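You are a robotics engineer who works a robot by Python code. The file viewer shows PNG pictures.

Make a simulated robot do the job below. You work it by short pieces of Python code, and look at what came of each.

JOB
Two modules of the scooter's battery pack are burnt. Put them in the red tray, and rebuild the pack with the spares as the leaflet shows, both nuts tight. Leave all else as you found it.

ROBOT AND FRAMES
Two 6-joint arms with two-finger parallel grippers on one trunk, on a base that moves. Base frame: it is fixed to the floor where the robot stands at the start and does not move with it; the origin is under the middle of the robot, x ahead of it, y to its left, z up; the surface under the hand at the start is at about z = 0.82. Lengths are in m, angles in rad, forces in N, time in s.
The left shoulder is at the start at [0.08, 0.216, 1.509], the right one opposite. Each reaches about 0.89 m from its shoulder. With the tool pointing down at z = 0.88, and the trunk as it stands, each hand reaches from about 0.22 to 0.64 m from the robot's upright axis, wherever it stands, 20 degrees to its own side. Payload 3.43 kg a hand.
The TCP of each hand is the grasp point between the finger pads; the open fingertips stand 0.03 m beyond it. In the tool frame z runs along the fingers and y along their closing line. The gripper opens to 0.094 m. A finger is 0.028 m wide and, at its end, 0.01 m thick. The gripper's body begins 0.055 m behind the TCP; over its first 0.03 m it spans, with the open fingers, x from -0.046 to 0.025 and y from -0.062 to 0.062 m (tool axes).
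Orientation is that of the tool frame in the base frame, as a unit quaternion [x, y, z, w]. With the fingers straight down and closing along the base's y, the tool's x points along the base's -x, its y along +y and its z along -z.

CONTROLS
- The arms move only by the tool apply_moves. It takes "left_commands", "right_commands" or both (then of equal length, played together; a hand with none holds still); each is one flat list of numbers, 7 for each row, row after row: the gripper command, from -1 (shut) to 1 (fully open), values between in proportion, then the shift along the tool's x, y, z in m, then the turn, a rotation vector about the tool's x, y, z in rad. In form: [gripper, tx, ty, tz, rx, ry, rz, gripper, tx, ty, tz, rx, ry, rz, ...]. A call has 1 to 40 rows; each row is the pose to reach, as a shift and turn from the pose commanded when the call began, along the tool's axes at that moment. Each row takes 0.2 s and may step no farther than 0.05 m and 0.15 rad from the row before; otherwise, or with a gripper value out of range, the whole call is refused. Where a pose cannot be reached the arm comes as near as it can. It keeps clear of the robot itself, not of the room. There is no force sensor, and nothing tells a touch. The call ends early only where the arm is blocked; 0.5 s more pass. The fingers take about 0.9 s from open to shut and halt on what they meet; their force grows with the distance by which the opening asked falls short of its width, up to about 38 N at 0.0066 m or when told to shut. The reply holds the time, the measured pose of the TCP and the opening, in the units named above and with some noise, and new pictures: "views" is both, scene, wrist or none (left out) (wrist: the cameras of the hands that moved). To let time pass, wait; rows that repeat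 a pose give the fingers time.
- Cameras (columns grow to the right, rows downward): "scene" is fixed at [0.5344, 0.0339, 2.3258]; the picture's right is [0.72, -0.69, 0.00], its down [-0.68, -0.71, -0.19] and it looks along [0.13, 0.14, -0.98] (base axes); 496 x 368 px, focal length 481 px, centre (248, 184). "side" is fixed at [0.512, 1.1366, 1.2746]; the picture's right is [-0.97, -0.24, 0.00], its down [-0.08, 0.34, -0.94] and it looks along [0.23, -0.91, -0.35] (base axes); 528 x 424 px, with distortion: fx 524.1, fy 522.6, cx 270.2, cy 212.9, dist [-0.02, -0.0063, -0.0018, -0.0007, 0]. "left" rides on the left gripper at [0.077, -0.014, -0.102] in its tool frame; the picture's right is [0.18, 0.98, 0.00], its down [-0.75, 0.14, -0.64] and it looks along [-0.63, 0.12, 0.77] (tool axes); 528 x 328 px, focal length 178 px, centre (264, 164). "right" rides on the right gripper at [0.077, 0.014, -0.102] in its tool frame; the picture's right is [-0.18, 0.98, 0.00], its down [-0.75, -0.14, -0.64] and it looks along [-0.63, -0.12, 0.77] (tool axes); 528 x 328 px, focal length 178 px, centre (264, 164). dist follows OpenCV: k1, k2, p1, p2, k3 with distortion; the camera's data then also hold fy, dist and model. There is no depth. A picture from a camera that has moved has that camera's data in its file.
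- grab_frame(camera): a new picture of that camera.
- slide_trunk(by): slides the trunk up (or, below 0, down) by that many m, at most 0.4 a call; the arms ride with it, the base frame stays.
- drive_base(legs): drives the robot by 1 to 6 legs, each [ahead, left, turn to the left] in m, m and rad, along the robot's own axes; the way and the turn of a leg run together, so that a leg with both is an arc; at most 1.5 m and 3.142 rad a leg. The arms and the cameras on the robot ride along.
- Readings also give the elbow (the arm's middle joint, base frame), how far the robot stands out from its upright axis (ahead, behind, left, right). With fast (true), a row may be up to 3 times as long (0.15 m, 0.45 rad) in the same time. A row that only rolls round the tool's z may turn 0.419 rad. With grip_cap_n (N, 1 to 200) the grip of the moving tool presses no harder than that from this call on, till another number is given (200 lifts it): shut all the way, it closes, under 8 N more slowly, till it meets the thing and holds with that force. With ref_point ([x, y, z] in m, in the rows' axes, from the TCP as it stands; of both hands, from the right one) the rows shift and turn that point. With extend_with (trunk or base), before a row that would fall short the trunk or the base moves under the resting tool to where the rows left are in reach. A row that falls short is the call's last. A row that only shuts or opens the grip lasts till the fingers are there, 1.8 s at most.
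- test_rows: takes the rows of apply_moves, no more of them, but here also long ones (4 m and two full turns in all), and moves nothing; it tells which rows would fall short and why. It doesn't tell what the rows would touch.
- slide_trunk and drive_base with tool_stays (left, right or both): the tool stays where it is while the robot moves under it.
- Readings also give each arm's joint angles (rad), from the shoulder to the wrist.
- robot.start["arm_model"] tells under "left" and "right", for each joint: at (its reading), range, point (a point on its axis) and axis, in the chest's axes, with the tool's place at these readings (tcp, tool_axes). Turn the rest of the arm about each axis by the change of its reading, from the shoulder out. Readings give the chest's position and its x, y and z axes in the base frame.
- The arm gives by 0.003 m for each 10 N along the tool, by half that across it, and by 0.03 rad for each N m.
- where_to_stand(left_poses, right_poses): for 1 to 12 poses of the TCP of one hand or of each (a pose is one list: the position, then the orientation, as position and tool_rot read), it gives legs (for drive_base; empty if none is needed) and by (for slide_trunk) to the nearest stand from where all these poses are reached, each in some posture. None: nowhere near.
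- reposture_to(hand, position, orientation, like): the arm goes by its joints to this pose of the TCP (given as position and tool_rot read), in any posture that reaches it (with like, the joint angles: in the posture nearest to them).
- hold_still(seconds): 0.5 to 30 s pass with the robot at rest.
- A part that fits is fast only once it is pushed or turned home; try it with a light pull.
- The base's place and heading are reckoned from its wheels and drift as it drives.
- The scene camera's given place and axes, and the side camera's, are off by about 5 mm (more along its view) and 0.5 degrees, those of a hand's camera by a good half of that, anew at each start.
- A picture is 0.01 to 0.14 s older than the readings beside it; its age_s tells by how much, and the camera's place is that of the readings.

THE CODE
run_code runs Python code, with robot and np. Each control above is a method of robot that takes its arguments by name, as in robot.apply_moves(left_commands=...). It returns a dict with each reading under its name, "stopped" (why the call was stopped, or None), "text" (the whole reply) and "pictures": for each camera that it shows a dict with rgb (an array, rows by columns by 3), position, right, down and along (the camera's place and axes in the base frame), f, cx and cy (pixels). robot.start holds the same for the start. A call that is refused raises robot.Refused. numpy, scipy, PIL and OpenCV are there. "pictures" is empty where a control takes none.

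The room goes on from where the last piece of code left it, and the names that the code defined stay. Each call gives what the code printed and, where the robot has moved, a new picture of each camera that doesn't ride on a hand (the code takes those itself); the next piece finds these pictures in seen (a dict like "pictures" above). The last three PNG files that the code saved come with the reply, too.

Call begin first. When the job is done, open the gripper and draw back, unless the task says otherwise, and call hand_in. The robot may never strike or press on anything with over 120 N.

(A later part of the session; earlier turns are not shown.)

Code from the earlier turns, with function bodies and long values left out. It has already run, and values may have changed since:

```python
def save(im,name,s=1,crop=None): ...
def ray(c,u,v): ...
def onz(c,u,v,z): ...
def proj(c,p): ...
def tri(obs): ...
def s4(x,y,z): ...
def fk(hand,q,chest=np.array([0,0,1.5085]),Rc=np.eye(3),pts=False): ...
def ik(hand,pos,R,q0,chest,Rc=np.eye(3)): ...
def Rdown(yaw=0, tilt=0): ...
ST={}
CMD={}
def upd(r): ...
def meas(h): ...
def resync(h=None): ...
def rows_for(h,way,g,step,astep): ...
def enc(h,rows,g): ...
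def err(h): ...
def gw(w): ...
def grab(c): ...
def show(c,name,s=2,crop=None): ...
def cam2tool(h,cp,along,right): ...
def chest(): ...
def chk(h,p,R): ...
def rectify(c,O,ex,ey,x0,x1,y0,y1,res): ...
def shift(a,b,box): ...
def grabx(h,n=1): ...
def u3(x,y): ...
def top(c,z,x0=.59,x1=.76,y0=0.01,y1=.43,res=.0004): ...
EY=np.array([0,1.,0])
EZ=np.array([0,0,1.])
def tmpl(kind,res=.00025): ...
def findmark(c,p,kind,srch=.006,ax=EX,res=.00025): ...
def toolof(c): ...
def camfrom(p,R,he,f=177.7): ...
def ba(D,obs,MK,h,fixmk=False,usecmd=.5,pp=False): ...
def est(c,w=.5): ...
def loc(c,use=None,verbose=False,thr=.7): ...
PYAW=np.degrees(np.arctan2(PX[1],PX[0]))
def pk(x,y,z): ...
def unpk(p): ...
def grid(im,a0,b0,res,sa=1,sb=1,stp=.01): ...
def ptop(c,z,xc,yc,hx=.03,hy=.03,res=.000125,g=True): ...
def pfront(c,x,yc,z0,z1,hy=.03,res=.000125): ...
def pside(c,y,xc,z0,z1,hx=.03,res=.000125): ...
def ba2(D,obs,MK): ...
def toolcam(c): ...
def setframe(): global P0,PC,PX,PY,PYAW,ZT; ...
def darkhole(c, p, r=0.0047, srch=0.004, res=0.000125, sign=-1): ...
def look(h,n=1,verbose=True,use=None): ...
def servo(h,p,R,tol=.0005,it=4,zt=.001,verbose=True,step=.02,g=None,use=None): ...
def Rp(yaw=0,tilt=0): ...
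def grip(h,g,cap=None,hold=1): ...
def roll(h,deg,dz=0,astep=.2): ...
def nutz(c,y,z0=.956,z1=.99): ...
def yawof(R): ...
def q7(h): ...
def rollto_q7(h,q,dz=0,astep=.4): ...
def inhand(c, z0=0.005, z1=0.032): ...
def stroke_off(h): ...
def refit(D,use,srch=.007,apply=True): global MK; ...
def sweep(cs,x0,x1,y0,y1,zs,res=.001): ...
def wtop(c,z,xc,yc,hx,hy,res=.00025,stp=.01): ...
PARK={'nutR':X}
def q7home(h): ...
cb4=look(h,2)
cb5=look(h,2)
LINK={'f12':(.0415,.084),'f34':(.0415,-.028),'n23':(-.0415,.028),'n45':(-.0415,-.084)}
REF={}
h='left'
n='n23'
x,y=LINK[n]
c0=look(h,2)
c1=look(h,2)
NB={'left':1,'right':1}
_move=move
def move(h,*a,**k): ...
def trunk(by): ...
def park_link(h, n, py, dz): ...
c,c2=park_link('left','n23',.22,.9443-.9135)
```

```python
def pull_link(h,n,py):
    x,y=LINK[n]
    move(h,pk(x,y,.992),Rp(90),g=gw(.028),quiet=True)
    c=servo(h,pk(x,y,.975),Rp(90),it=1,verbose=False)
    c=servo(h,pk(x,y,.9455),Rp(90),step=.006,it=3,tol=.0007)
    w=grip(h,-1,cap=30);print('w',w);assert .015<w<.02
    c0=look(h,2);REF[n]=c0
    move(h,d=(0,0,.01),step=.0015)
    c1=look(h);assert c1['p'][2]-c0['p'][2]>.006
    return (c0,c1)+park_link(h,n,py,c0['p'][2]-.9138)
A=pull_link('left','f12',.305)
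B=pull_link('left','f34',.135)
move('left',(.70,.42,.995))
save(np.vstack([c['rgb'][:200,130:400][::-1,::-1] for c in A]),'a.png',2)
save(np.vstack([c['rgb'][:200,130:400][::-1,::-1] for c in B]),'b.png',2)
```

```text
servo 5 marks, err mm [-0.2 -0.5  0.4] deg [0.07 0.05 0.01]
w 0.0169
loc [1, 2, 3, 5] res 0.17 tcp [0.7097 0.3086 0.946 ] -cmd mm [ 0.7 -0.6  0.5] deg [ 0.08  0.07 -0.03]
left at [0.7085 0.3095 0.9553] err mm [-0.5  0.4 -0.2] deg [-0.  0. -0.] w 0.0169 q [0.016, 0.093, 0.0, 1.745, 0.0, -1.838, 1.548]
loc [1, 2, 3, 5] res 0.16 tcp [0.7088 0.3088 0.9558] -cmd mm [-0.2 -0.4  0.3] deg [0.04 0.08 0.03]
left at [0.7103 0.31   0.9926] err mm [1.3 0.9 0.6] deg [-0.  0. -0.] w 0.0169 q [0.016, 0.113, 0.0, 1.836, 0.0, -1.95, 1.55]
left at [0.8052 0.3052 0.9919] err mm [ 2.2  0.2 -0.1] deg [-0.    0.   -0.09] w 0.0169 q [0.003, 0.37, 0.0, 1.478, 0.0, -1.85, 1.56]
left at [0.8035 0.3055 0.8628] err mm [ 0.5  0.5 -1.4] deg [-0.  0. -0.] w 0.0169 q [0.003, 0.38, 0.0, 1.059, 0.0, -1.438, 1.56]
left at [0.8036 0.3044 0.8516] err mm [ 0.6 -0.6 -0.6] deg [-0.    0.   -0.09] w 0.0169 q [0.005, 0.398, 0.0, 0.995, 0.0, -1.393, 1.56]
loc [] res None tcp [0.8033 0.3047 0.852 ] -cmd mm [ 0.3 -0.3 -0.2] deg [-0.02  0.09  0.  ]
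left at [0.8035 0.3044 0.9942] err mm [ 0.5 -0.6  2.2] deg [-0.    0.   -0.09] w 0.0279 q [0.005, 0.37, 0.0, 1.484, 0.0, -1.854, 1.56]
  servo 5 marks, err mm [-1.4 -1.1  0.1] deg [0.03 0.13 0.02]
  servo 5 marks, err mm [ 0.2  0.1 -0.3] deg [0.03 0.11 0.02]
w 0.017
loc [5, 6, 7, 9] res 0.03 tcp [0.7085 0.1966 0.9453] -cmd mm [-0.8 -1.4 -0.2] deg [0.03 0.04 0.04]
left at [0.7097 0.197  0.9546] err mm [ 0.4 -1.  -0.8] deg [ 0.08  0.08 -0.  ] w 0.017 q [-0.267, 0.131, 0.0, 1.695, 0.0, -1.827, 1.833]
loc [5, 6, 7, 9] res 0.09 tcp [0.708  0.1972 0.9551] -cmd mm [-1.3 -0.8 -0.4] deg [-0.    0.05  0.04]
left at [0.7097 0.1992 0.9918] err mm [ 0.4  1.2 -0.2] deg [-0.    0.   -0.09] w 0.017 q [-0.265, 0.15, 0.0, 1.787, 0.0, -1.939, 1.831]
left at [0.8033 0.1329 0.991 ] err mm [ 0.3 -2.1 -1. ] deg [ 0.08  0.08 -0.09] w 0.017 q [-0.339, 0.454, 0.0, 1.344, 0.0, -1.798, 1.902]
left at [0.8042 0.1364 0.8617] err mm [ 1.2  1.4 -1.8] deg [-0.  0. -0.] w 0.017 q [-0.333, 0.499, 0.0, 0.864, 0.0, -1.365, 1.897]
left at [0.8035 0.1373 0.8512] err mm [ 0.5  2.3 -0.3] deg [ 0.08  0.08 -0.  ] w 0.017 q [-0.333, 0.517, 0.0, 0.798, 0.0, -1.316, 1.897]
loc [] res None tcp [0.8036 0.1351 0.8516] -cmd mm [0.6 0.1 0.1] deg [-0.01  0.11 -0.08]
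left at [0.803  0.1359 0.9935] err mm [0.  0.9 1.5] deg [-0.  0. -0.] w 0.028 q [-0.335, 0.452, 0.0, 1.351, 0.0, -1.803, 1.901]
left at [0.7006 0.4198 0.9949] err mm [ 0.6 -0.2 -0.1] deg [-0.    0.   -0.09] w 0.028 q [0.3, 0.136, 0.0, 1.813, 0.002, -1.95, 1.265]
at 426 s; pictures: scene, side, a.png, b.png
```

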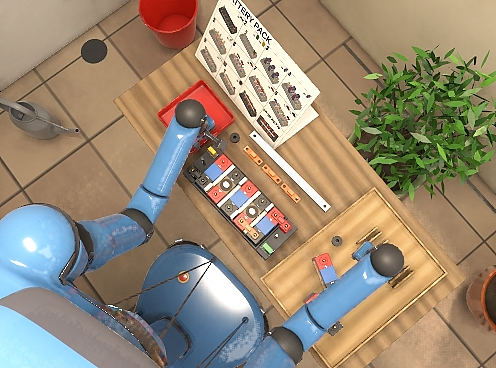

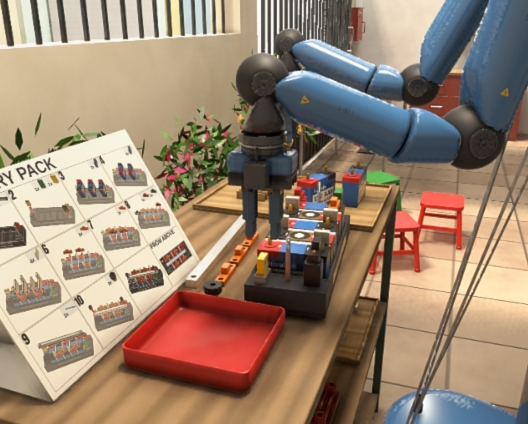

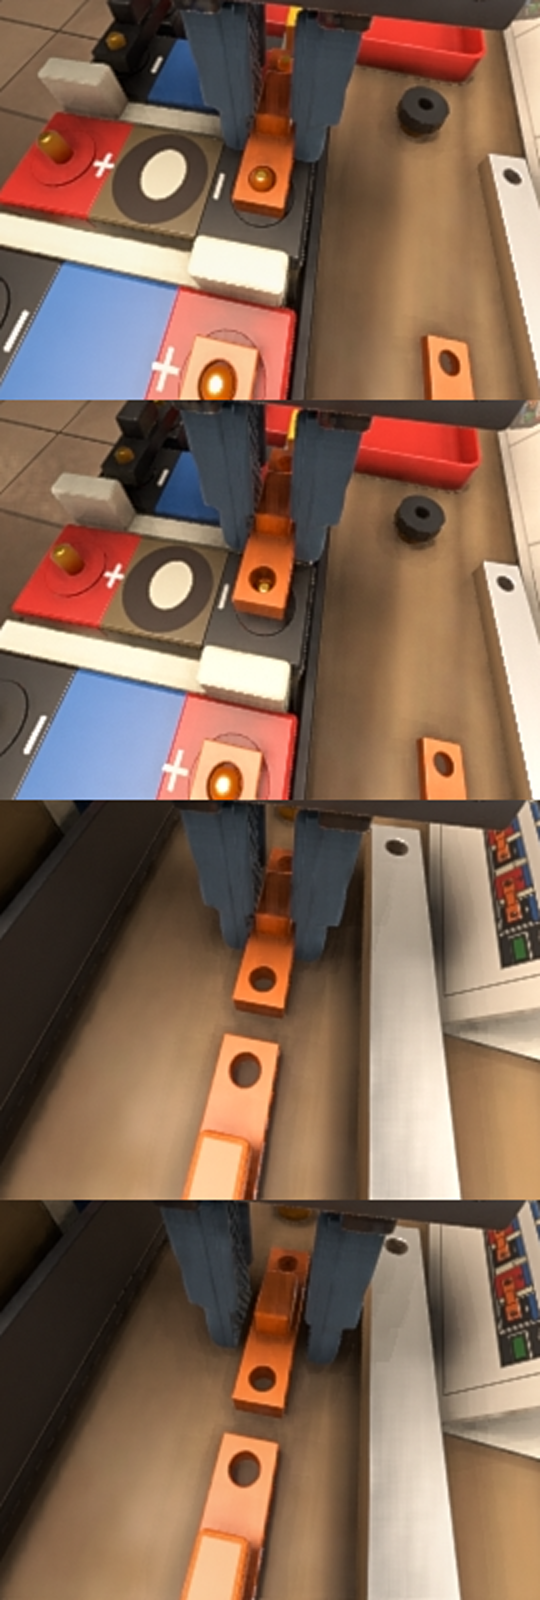

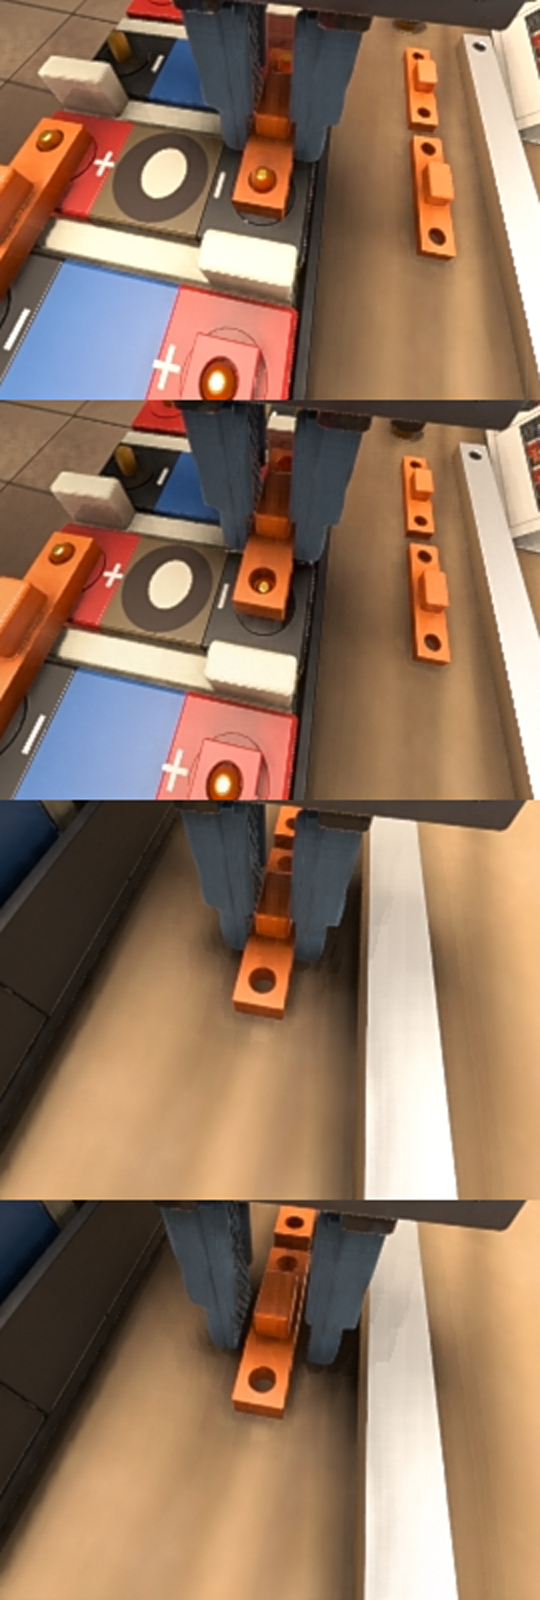

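```python
move('right',(.70,.03,1.0),Rp(45))
A=pull_link('right','n45',.05)
save(np.vstack([c['rgb'][:200,130:400][::-1,::-1] for c in A]),'a.png',2)
c=servo('right',pk(0.02,-.02,.995),Rp(0),it=0,g=gw(.02))
show(c,'b.png',3,(0,0,528,220))
```

```text
right at [0.6991 0.032  1.0008] err mm [-0.9  2.   0.8] deg [ 0.26 -0.02  0.07] w 0.0439 q [-0.398, 0.18, 0.0, 1.78, 0.003, -1.958, -0.38]
  servo 3 marks, err mm [-0.9  1.8  0.2] deg [ 0.03  0.15 -0.04]
  servo 4 marks, err mm [ 0.  -0.4 -1. ] deg [ 0.04  0.13 -0.03]
  servo 4 marks, err mm [-0.4  0.4 -0.4] deg [ 0.03  0.07 -0.06]
w 0.017
loc [6, 8, 9] res 0.08 tcp [0.6249 0.1416 0.9455] -cmd mm [-0.6  1.1 -0.6] deg [ 0.04  0.07 -0.1 ]
right at [0.6247 0.1411 0.9553] err mm [-0.8  0.6 -0.9] deg [0.08 0.24 0.08] w 0.017 q [-0.724, 0.141, 0.0, 1.686, 0.003, -1.829, -0.84]
loc [6, 8, 9] res 0.21 tcp [0.6253 0.142  0.9548] -cmd mm [-0.2  1.4 -1.3] deg [ 0.    0.14 -0.01]
right at [0.6246 0.1405 0.9917] err mm [-0.9 -0.  -0.3] deg [0.08 0.24 0.08] w 0.017 q [-0.723, 0.161, 0.0, 1.775, 0.003, -1.936, -0.841]
right at [0.802  0.0492 0.9906] err mm [-1.  -0.8 -1.4] deg [0.08 0.24 0.08] w 0.017 q [-0.354, 0.461, 0.0, 1.335, 0.003, -1.798, -1.21]
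right at [0.8009 0.0517 0.865 ] err mm [-2.1  1.7  1.3] deg [0.08 0.24 0.08] w 0.017 q [-0.358, 0.508, 0.0, 0.857, 0.003, -1.368, -1.208]
right at [0.8028 0.0499 0.8524] err mm [-0.2 -0.1  0.7] deg [ 0.    0.16 -0.09] w 0.017 q [-0.356, 0.536, 0.0, 0.77, 0.0, -1.306, -1.21]
loc [] res None tcp [0.8036 0.0504 0.8512] -cmd mm [ 0.6  0.4 -0.5] deg [-0.06  0.01 -0.07]
right at [0.8046 0.0466 0.9919] err mm [ 1.6 -3.4 -0.1] deg [ 0.    0.16 -0.09] w 0.0279 q [-0.349, 0.463, 0.0, 1.333, 0.0, -1.798, -1.215]
  servo 9 marks, err mm [-0.6 -0.  -0.5] deg [0.17 0.18 0.08]
at 451 s; pictures: scene, side, a.png, b.png
```

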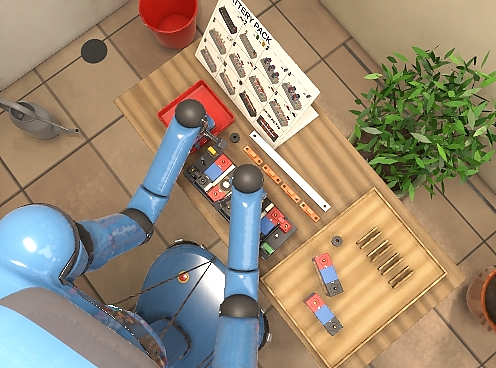

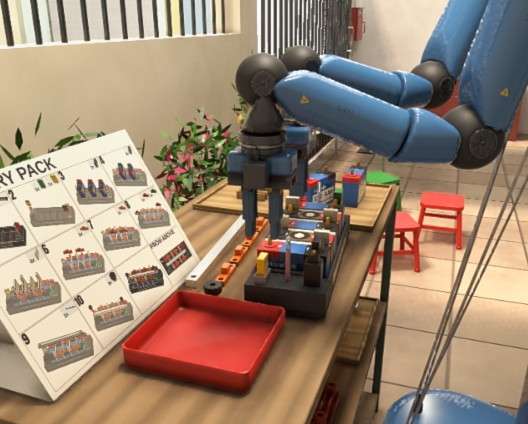

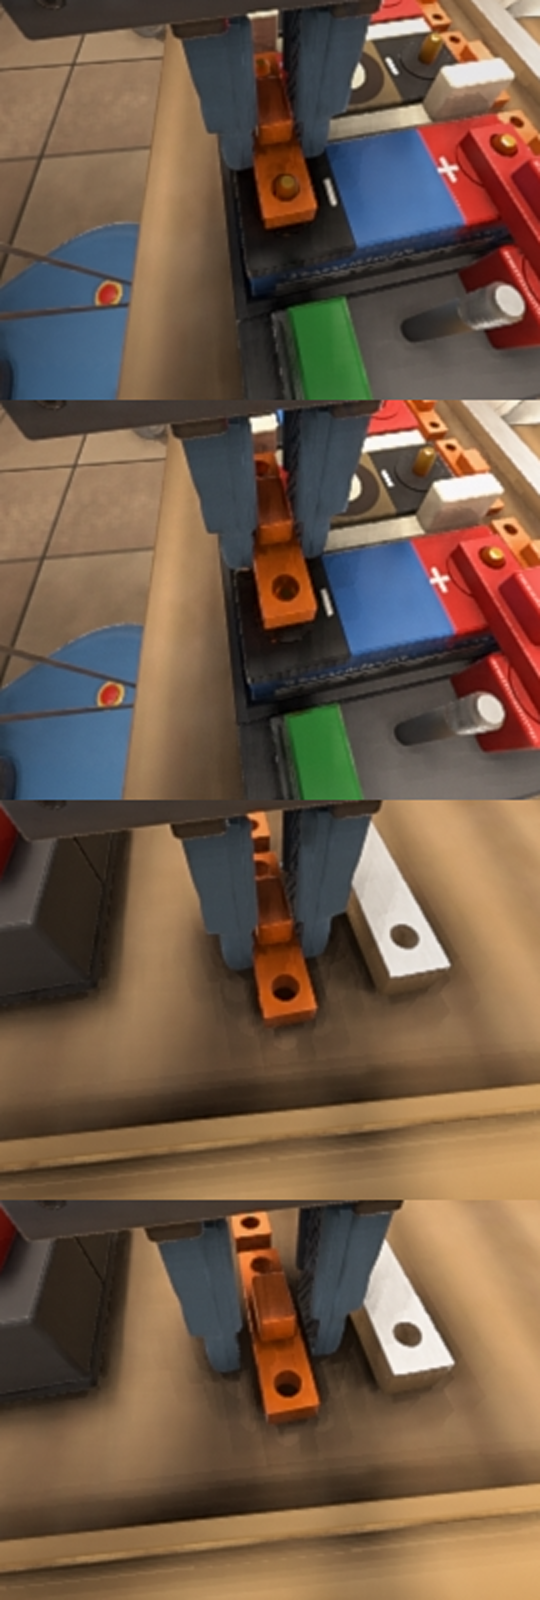

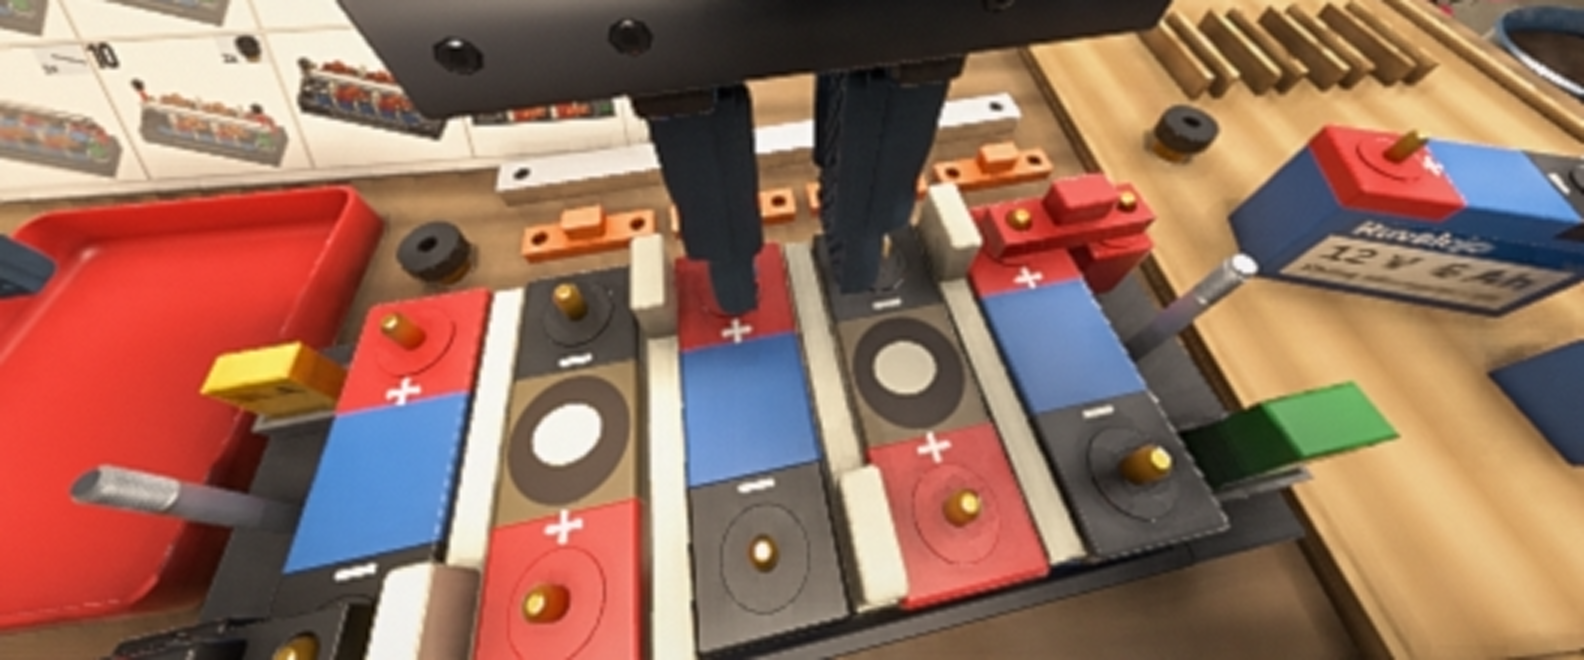

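```python
cf=c
trunk(.04)
move('left',(.66,.53,1.03),Rdown(0),g=gw(.046))
CK=[]
grip('right',1)
move('right',(.78,0,1.0),Rdown(-6),quiet=True)
for p in [(.86,-.14,.96),(.86,-.19,.96),(.86,-.24,.96),(.85,-.28,.96),(.82,-.21,.97)]:
    move('right',p,Rdown(-6));CK.append(look('right',2,verbose=False))
RA=-6.0
RX=np.array([np.cos(np.radians(RA)),np.sin(np.radians(RA)),0]);RY=np.cross(EZ,RX);RO=np.array([.8685,-.2075,0])
def rtop(c,z,hx=.055,hy=.11,res=.00015,g=True,xc=0,yc=0):
    im=rectify(c,RO+RX*(hx+xc)+RY*(hy+yc)+EZ*z,-RY,-RX,0,2*hy-1e-9,0,2*hx-1e-9,res)
    return grid(im,hy+yc,hx+xc,res,-1,-1) if g else im
save(np.vstack([rtop(CK[i],.846) for i in (0,3)]),'a.png')
save(np.vstack([rtop(CK[i],.846) for i in (1,2)]),'b.png')
cc=toolcam(cf);save(grid(rectify(cc,np.array([.011,.04,-.03]),-EY,EZ,0,.08-1e-9,0,.07-1e-9,.0001),.04,-.03,.0001,-1,1,.005),'c.png');print(cf['w'])
```

```text
trunk [0.2426, 0.0885, 1.5057] None
left at [0.6584 0.5314 1.0317] err mm [-1.6  1.4  1.7] deg [-0.11  0.11  0.  ] w 0.0457 q [0.597, 0.168, 0.0, 1.777, 0.0, -1.946, -0.593]
right at [ 0.8617 -0.1394  0.9595] err mm [ 1.7  0.6 -0.5] deg [0.47 0.2  0.04] w 0.0939 q [0.023, 0.564, 0.0, 0.946, 0.007, -1.515, 0.08]
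right at [ 0.8603 -0.1867  0.9582] err mm [ 0.3  3.3 -1.8] deg [0.58 0.2  0.04] w 0.0939 q [0.11, 0.578, 0.0, 0.925, 0.007, -1.506, -0.009]
right at [ 0.8599 -0.2395  0.9572] err mm [-0.1  0.5 -2.8] deg [0.58 0.2  0.04] w 0.0939 q [0.206, 0.611, 0.0, 0.867, 0.007, -1.482, -0.103]
right at [ 0.8479 -0.2803  0.9594] err mm [-2.1 -0.3 -0.6] deg [0.47 0.2  0.04] w 0.0939 q [0.283, 0.6, 0.0, 0.885, 0.007, -1.491, -0.18]
right at [ 0.821  -0.2089  0.9687] err mm [ 1.   1.1 -1.3] deg [ 0.11 -0.01  0.04] w 0.0939 q [0.161, 0.433, 0.0, 1.192, 0.002, -1.627, -0.056]
0.0198
at 465 s; pictures: scene, side, a.png, b.png, c.png
```

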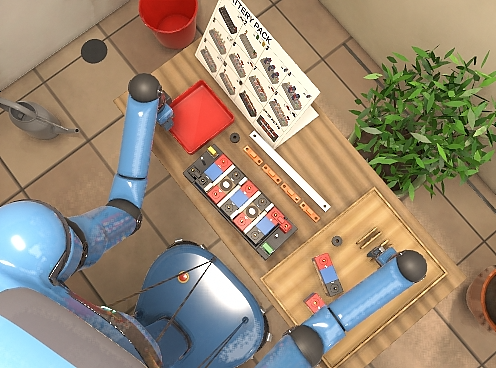

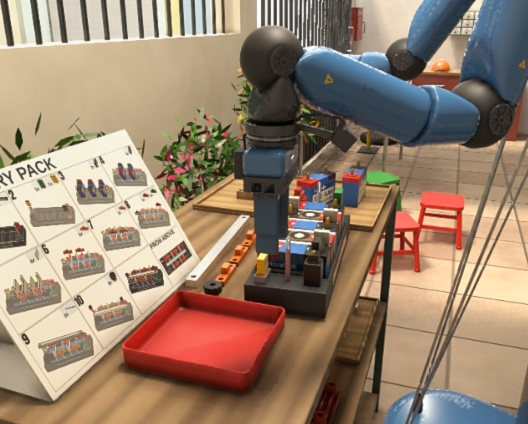

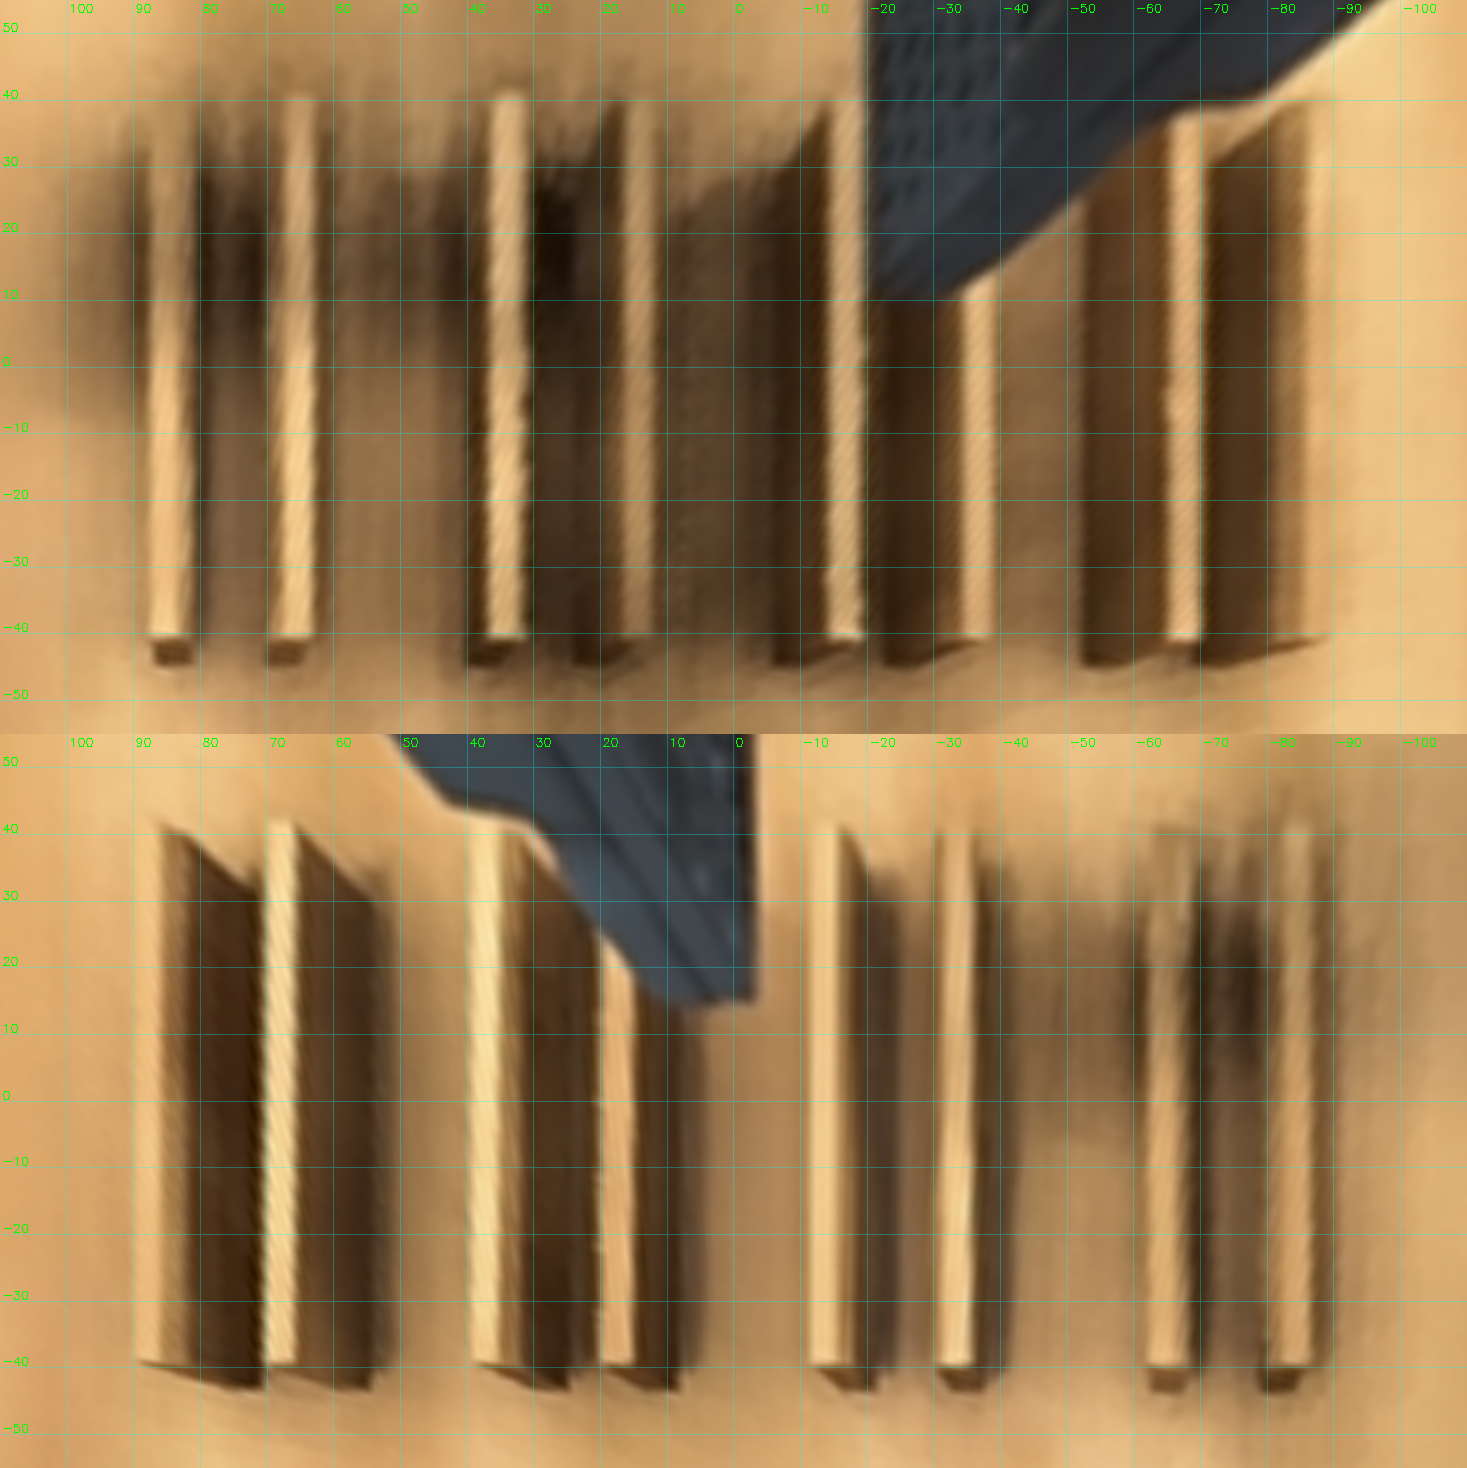

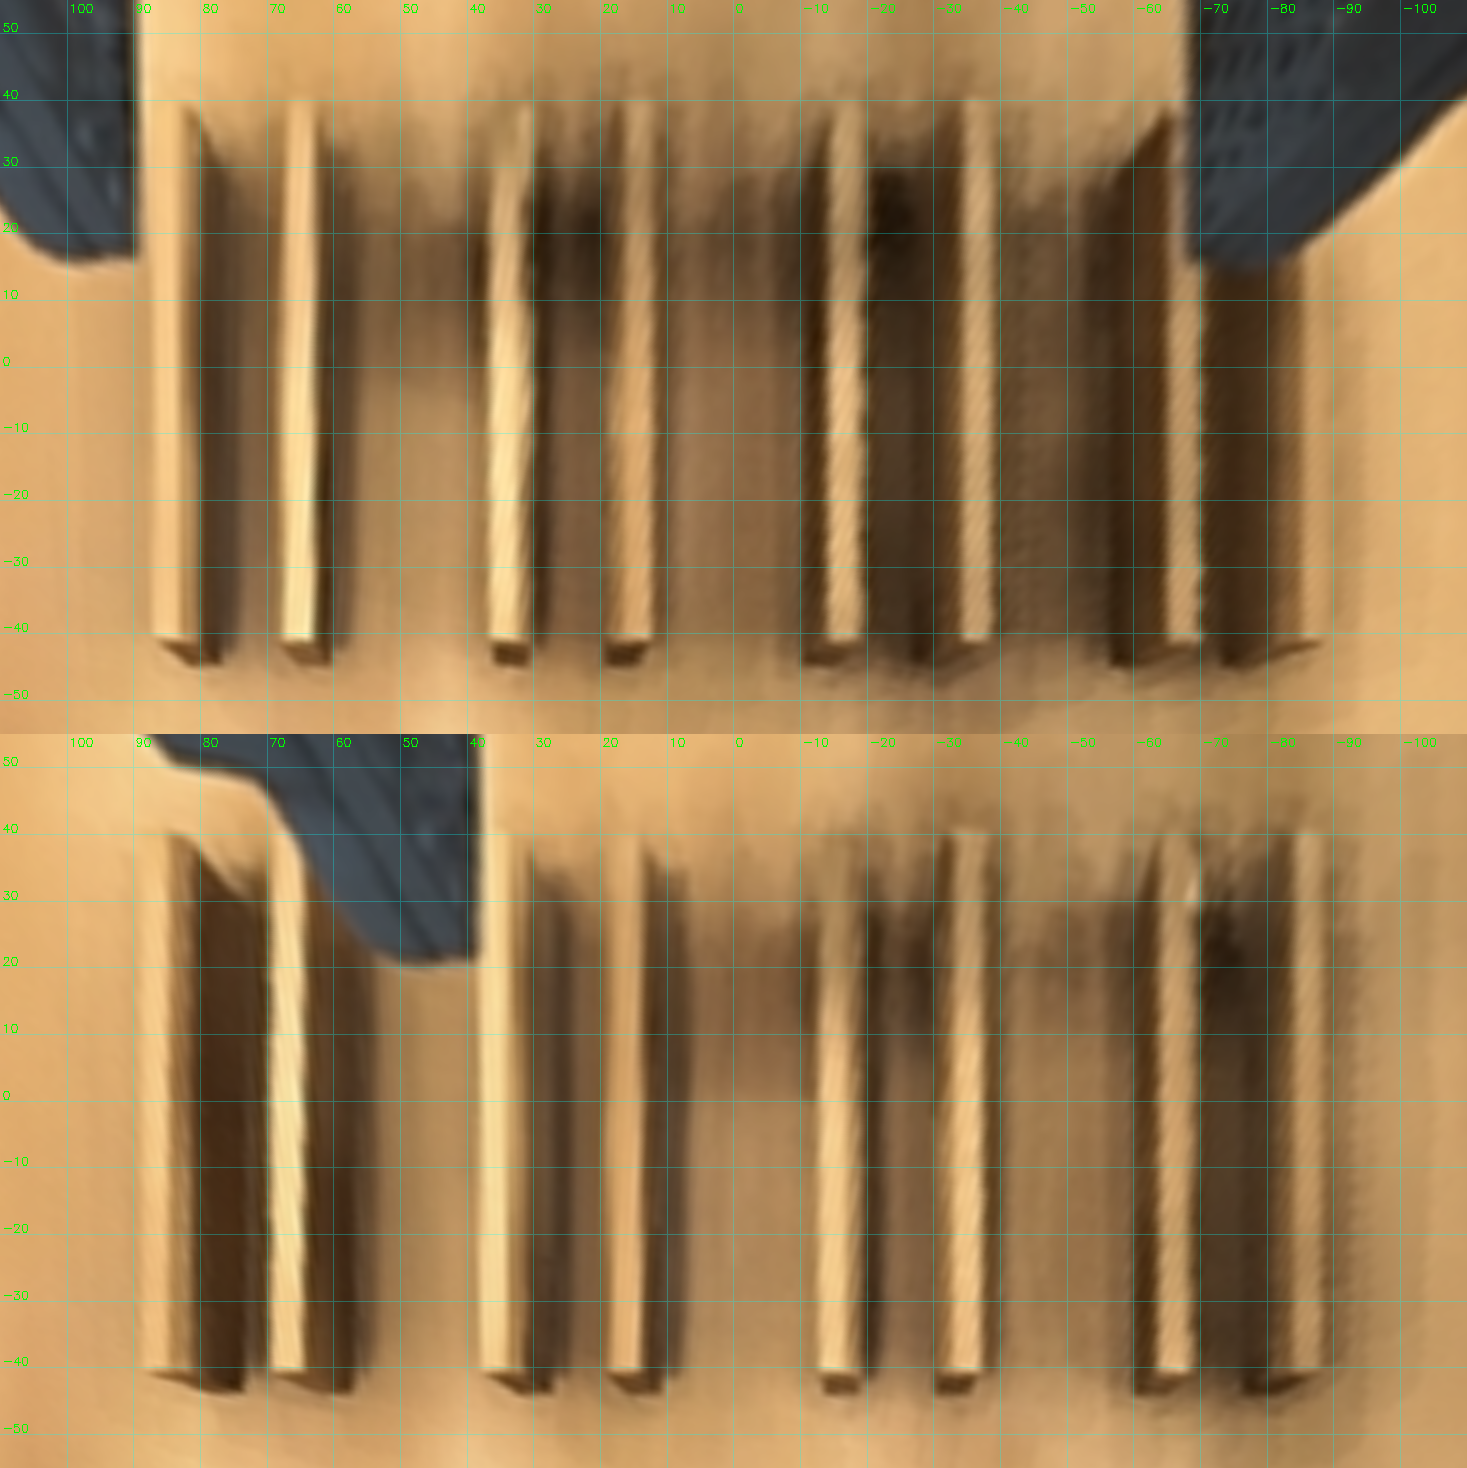

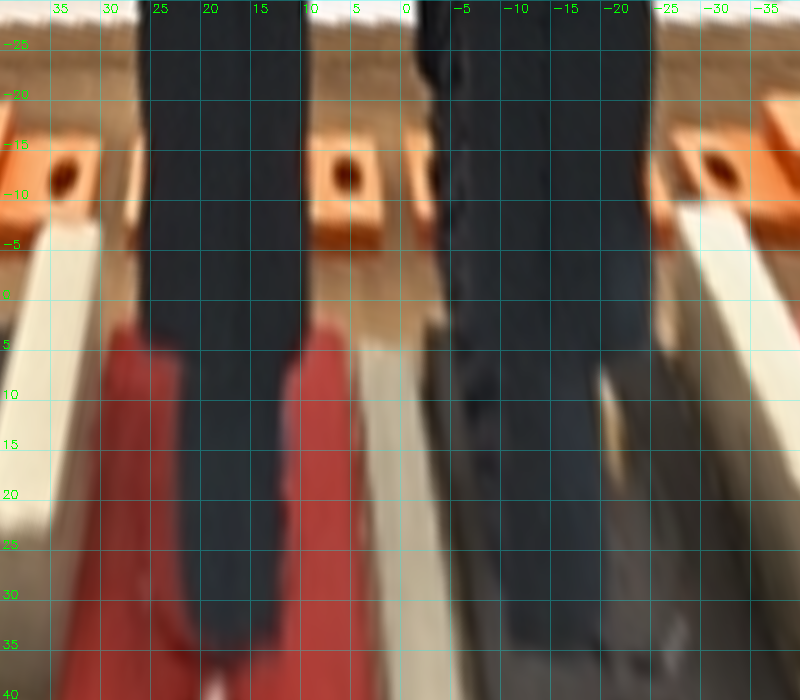

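```python
TOFF={'right':np.array([0,.0008,0]),'left':np.array([0,-.0003,0])}
SLOT={1:.0755,2:.0252,3:-.0252,4:-.0757}
DIV={1:(-.0425,.0838,0),2:(.0425,.0279,180),3:(-.0425,-.0279,0),4:(.0425,-.0838,180)}
def goyaw(h,p,yaw,tilt=0,cur=None,**k):
    # move with the yaw led through the wrist's own range
    s=1 if h=='left' else -1
    q=ST[h+'_joint angles'];y0=np.degrees(q[0]+q[6])*s
    y0=y0+((yawof(CMD[h][1])-y0+180)%360-180)
    yaw=yaw+PYAW;n=max(1,int(np.ceil(abs(yaw-y0)/80)));p0=CMD[h][0];p=np.array(p,float)
    via=[(p0+(p-p0)*i/n,Rdown(y0+(yaw-y0)*i/n,tilt)) for i in range(1,n)]
    k.setdefault('astep',.14)
    return move(h,p,Rdown(yaw,tilt),via=via,**k)
def fserv(h,p,R,**k): return servo(h,np.array(p)-R@TOFF[h],R,**k)
h='right'
move(h,(.80,-.12,1.02),g=gw(.018),quiet=True)
x,y,yaw=DIV[4]
goyaw(h,pk(x,y,1.01),yaw)
c=fserv(h,pk(x,y,.98),Rp(yaw),it=2)
save(ptop(c,.940,.035,y,.035,.045),'c.png')
show(c,'a.png',3,(0,0,528,220))
```

```text
right at [0.7058 0.1421 1.0113] err mm [-3.   0.8  1.3] deg [0.   0.23 0.17] w 0.0185 q [-0.613, 0.332, 0.0, 1.482, 0.003, -1.815, -2.525]
  servo 5 marks, err mm [-0.3  2.   0.2] deg [0.1  0.07 0.02]
  servo 3 marks, err mm [-0.6  0.9 -0.6] deg [ 0.05  0.08 -0.01]
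  servo 4 marks, err mm [-0.5 -0.2  1. ] deg [ 0.12  0.04 -0.  ]
at 475 s; pictures: scene, side, c.png, a.png
```

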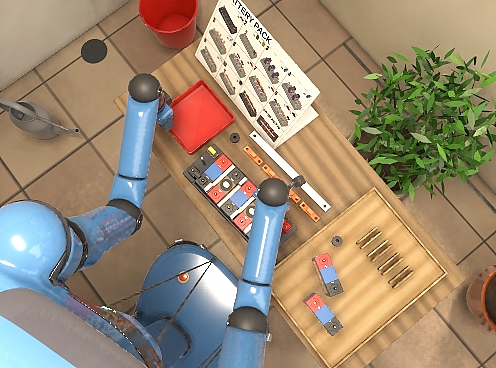

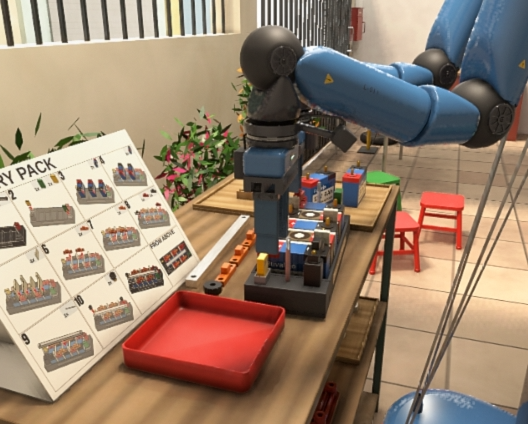

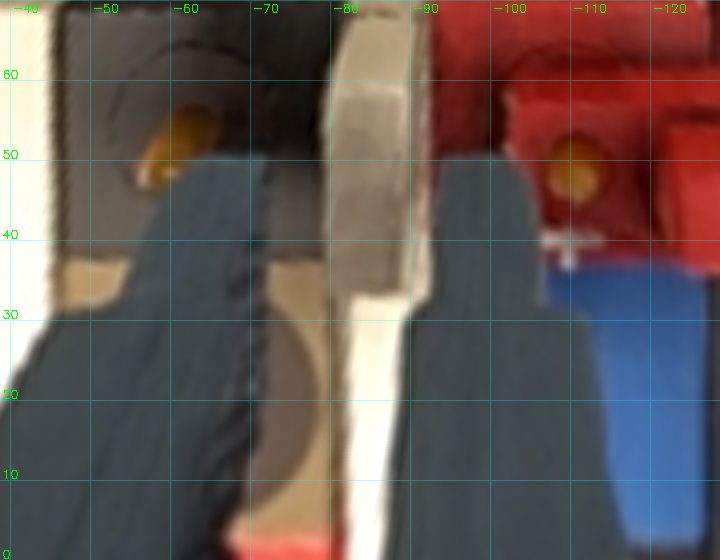

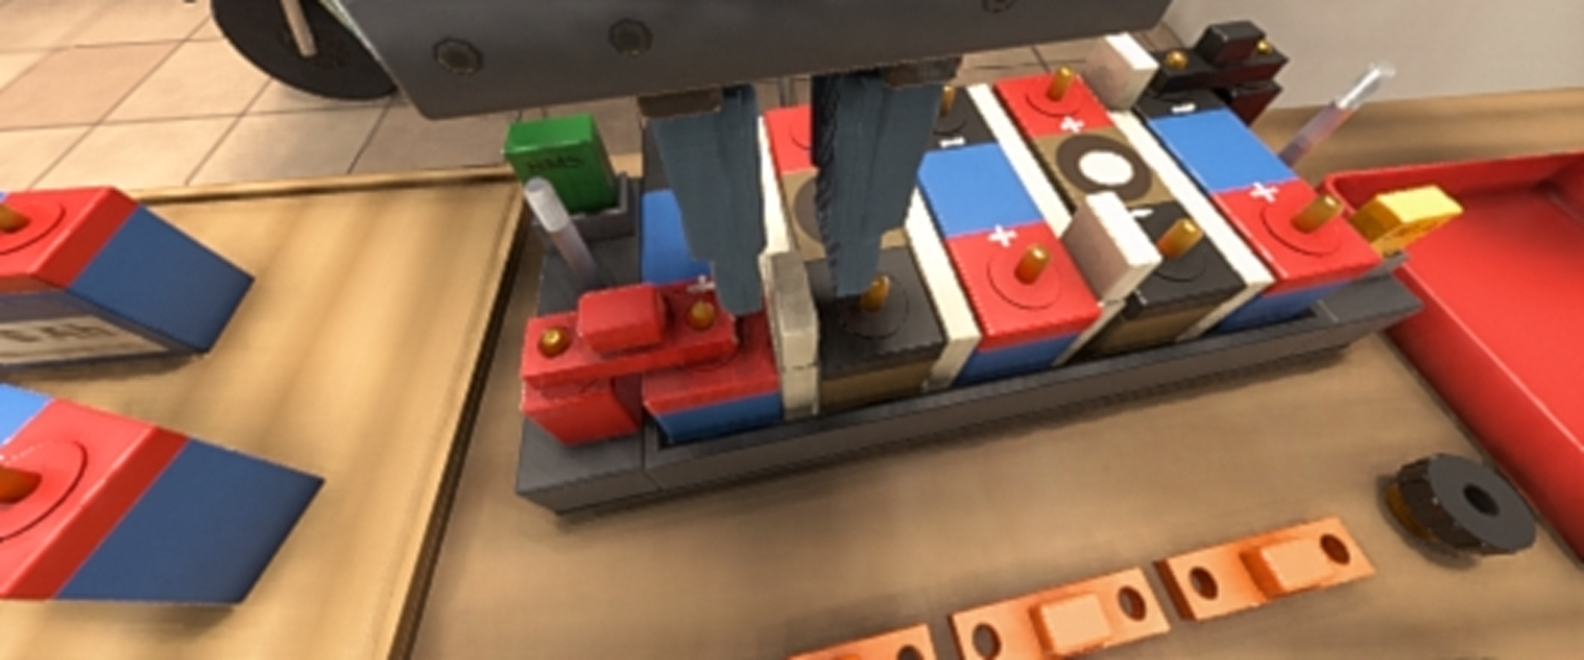

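```python
for k in DIV: DIV[k]=(np.sign(DIV[k][0])*.044,)+DIV[k][1:]
def grab_div(h,k):
    x,y,yaw=DIV[k]
    c=fserv(h,pk(x,y,.972),Rp(yaw),it=2,tol=.0008,g=gw(.018),verbose=False)
    c=fserv(h,pk(x,y,.959),Rp(yaw),it=3,tol=.0006,step=.005)
    w=grip(h,-1,cap=2);print('w',w)
    move(h,d=(0,0,-.011),step=.003,quiet=True)
    w=grip(h,-1,cap=200);print('w',w);assert .006<w<.012
    c0=look(h,2);REF['d%d'%k]=c0
    move(h,d=(0,0,.015),step=.002)
    c1=look(h,2)
    return c0,c1
c0,c1=grab_div(h,4)
show(c0,'a.png',3,(0,0,528,220));show(c1,'b.png',3,(0,0,528,220))
```

```text
servo 5 marks, err mm [-0.3  1.5  0.1] deg [0.12 0.03 0.01]
  servo 5 marks, err mm [ 0.5  1.  -0.5] deg [ 0.15  0.07 -0.01]
  servo 5 marks, err mm [0.3 0.2 0.3] deg [0.12 0.07 0.03]
w 0.0106
w 0.0099
loc [3, 4, 5] res 0.11 tcp [0.7097 0.1436 0.9496] -cmd mm [-0.5  3.4  1.2] deg [ 0.06 -0.08  0.04]
right at [0.7091 0.141  0.9647] err mm [-1.1  0.9  1.3] deg [-0.   -0.11  0.06] w 0.0099 q [-0.607, 0.33, 0.0, 1.339, 0.0, -1.669, -2.529]
loc [0, 1, 3, 4, 5] res 0.21 tcp [0.7095 0.1428 0.9642] -cmd mm [-0.7  2.6  0.8] deg [ 0.02 -0.09  0.01]
at 485 s; pictures: scene, side, a.png, b.png
```

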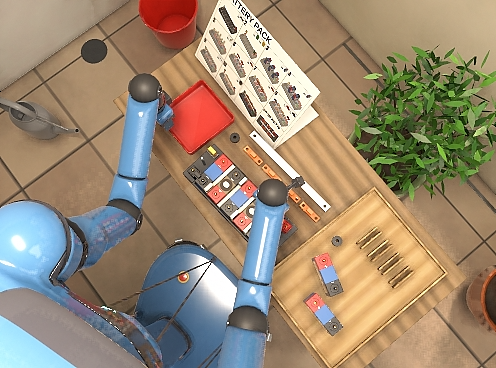

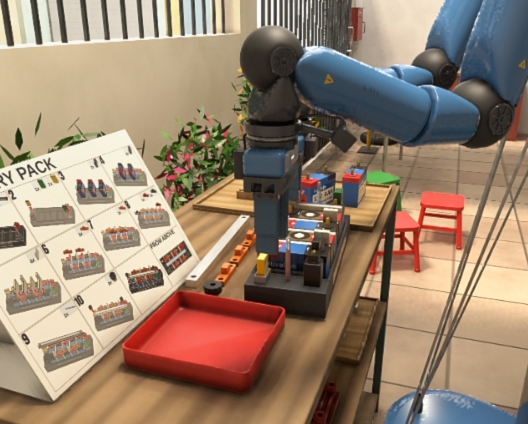

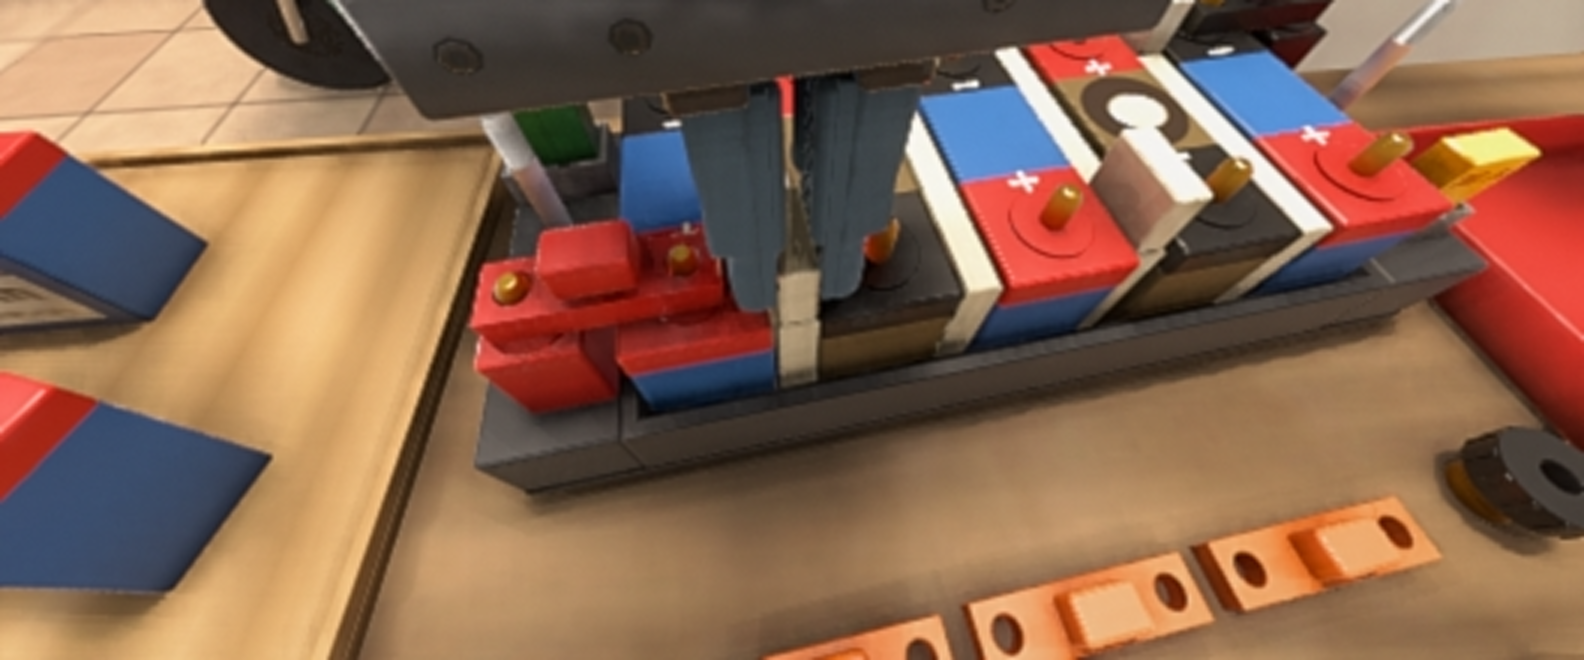

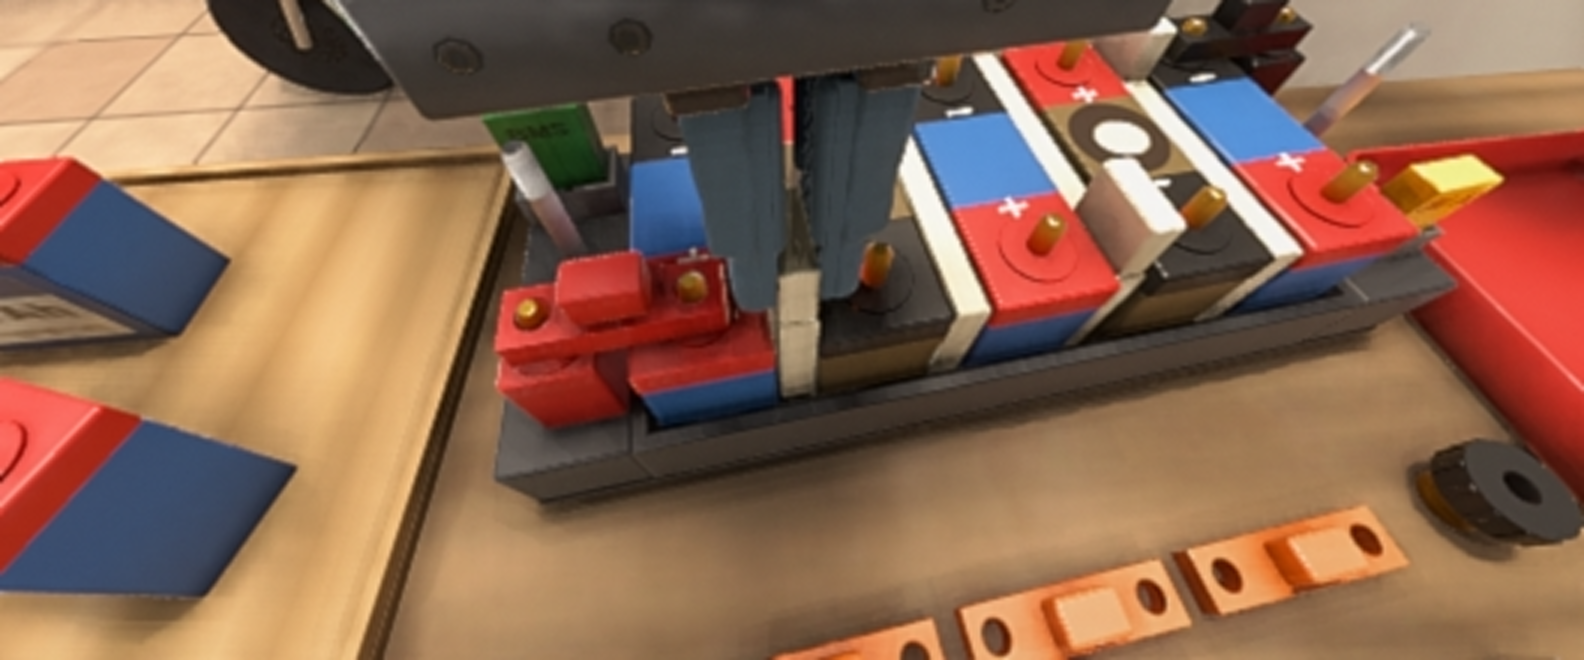

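```python
move(h,d=(0,0,.1),step=.005,nb=True)
c2=look(h,2)
show(c2,'a.png',3,(0,0,528,220))
# left camera as a second eye
move('left',(.667,.40,1.02),Rdown(-90,35),astep=.15)
c3=look('left',2)
show(c3,'b.png',3,(0,0,528,220))
```

```text
right at [0.7089 0.1394 1.0646] err mm [-1.3 -0.7  1.2] deg [ 0.11 -0.11  0.06] w 0.0099 q [-0.604, 0.365, 0.0, 1.602, 0.0, -1.967, -2.532]
loc [2, 3, 4, 6, 8, 9] res 0.08 tcp [0.71   0.1414 1.0638] -cmd mm [-0.2  1.2  0.4] deg [ 0.07 -0.03  0.07]
BIG ERR clock: 491.6
left_position: [0.6655, 0.419, 1.0193]
left_tool_rot: [0.586, 0.767, -0.183, 0.185]
left_grip_width: 0.0457
left_joint angles: [0.588, 0.113, 0.0, 1.716, 0.525, -2.016, -1.705]
left_elbow: [0.3878, 0.3481, 1.1492]
left hand out of reach, approached as far as the arm can: row 11 (row 11: joint 5 at its end (1 is at the shoulder); short by 0.009 m and 0.122 rad)
right_position: [0.7089, 0.1394, 1.0643]
right_tool_rot: [1.0, -0.003, 0.001, 0.0]
right_grip_width: 0.0099
right_joint angles: [-0.604, 0.365, 0.0, 1.602, 0.0, -1.967, -2.532]
right_elbow: [0.4556, -0.0361, 1.1774]
left joints allow a turn about the tool's z of: [1.222, -4.712]
trunk travel left (down, up): [-0.84, 0.0]
robot x, y, heading: [0.2426, 0.0899, -0.003]
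stands out: [0.572, 0.407, 0.497, 0.38]
chest position: [0.242, 0.0875, 1.5069]
chest axes: [[1.0, -0.002, -0.0002], [0.002, 1.0, -0.0001], [0.0002, 0.0001, 1.0]]
left at [0.6655 0.419  1.0193] err mm [-1.5 19.  -0.7] deg [ 4.54  4.27 14.08] w 0.0457 q [0.588, 0.113, 0.0, 1.716, 0.525, -2.016, -1.705]
loc [0, 1, 2, 6] res 0.19 tcp [0.6662 0.4203 1.0175] -cmd mm [-0.8 20.3 -2.5] deg [ 4.53  4.16 14.19]
at 492 s; pictures: scene, side, a.png, b.png
```

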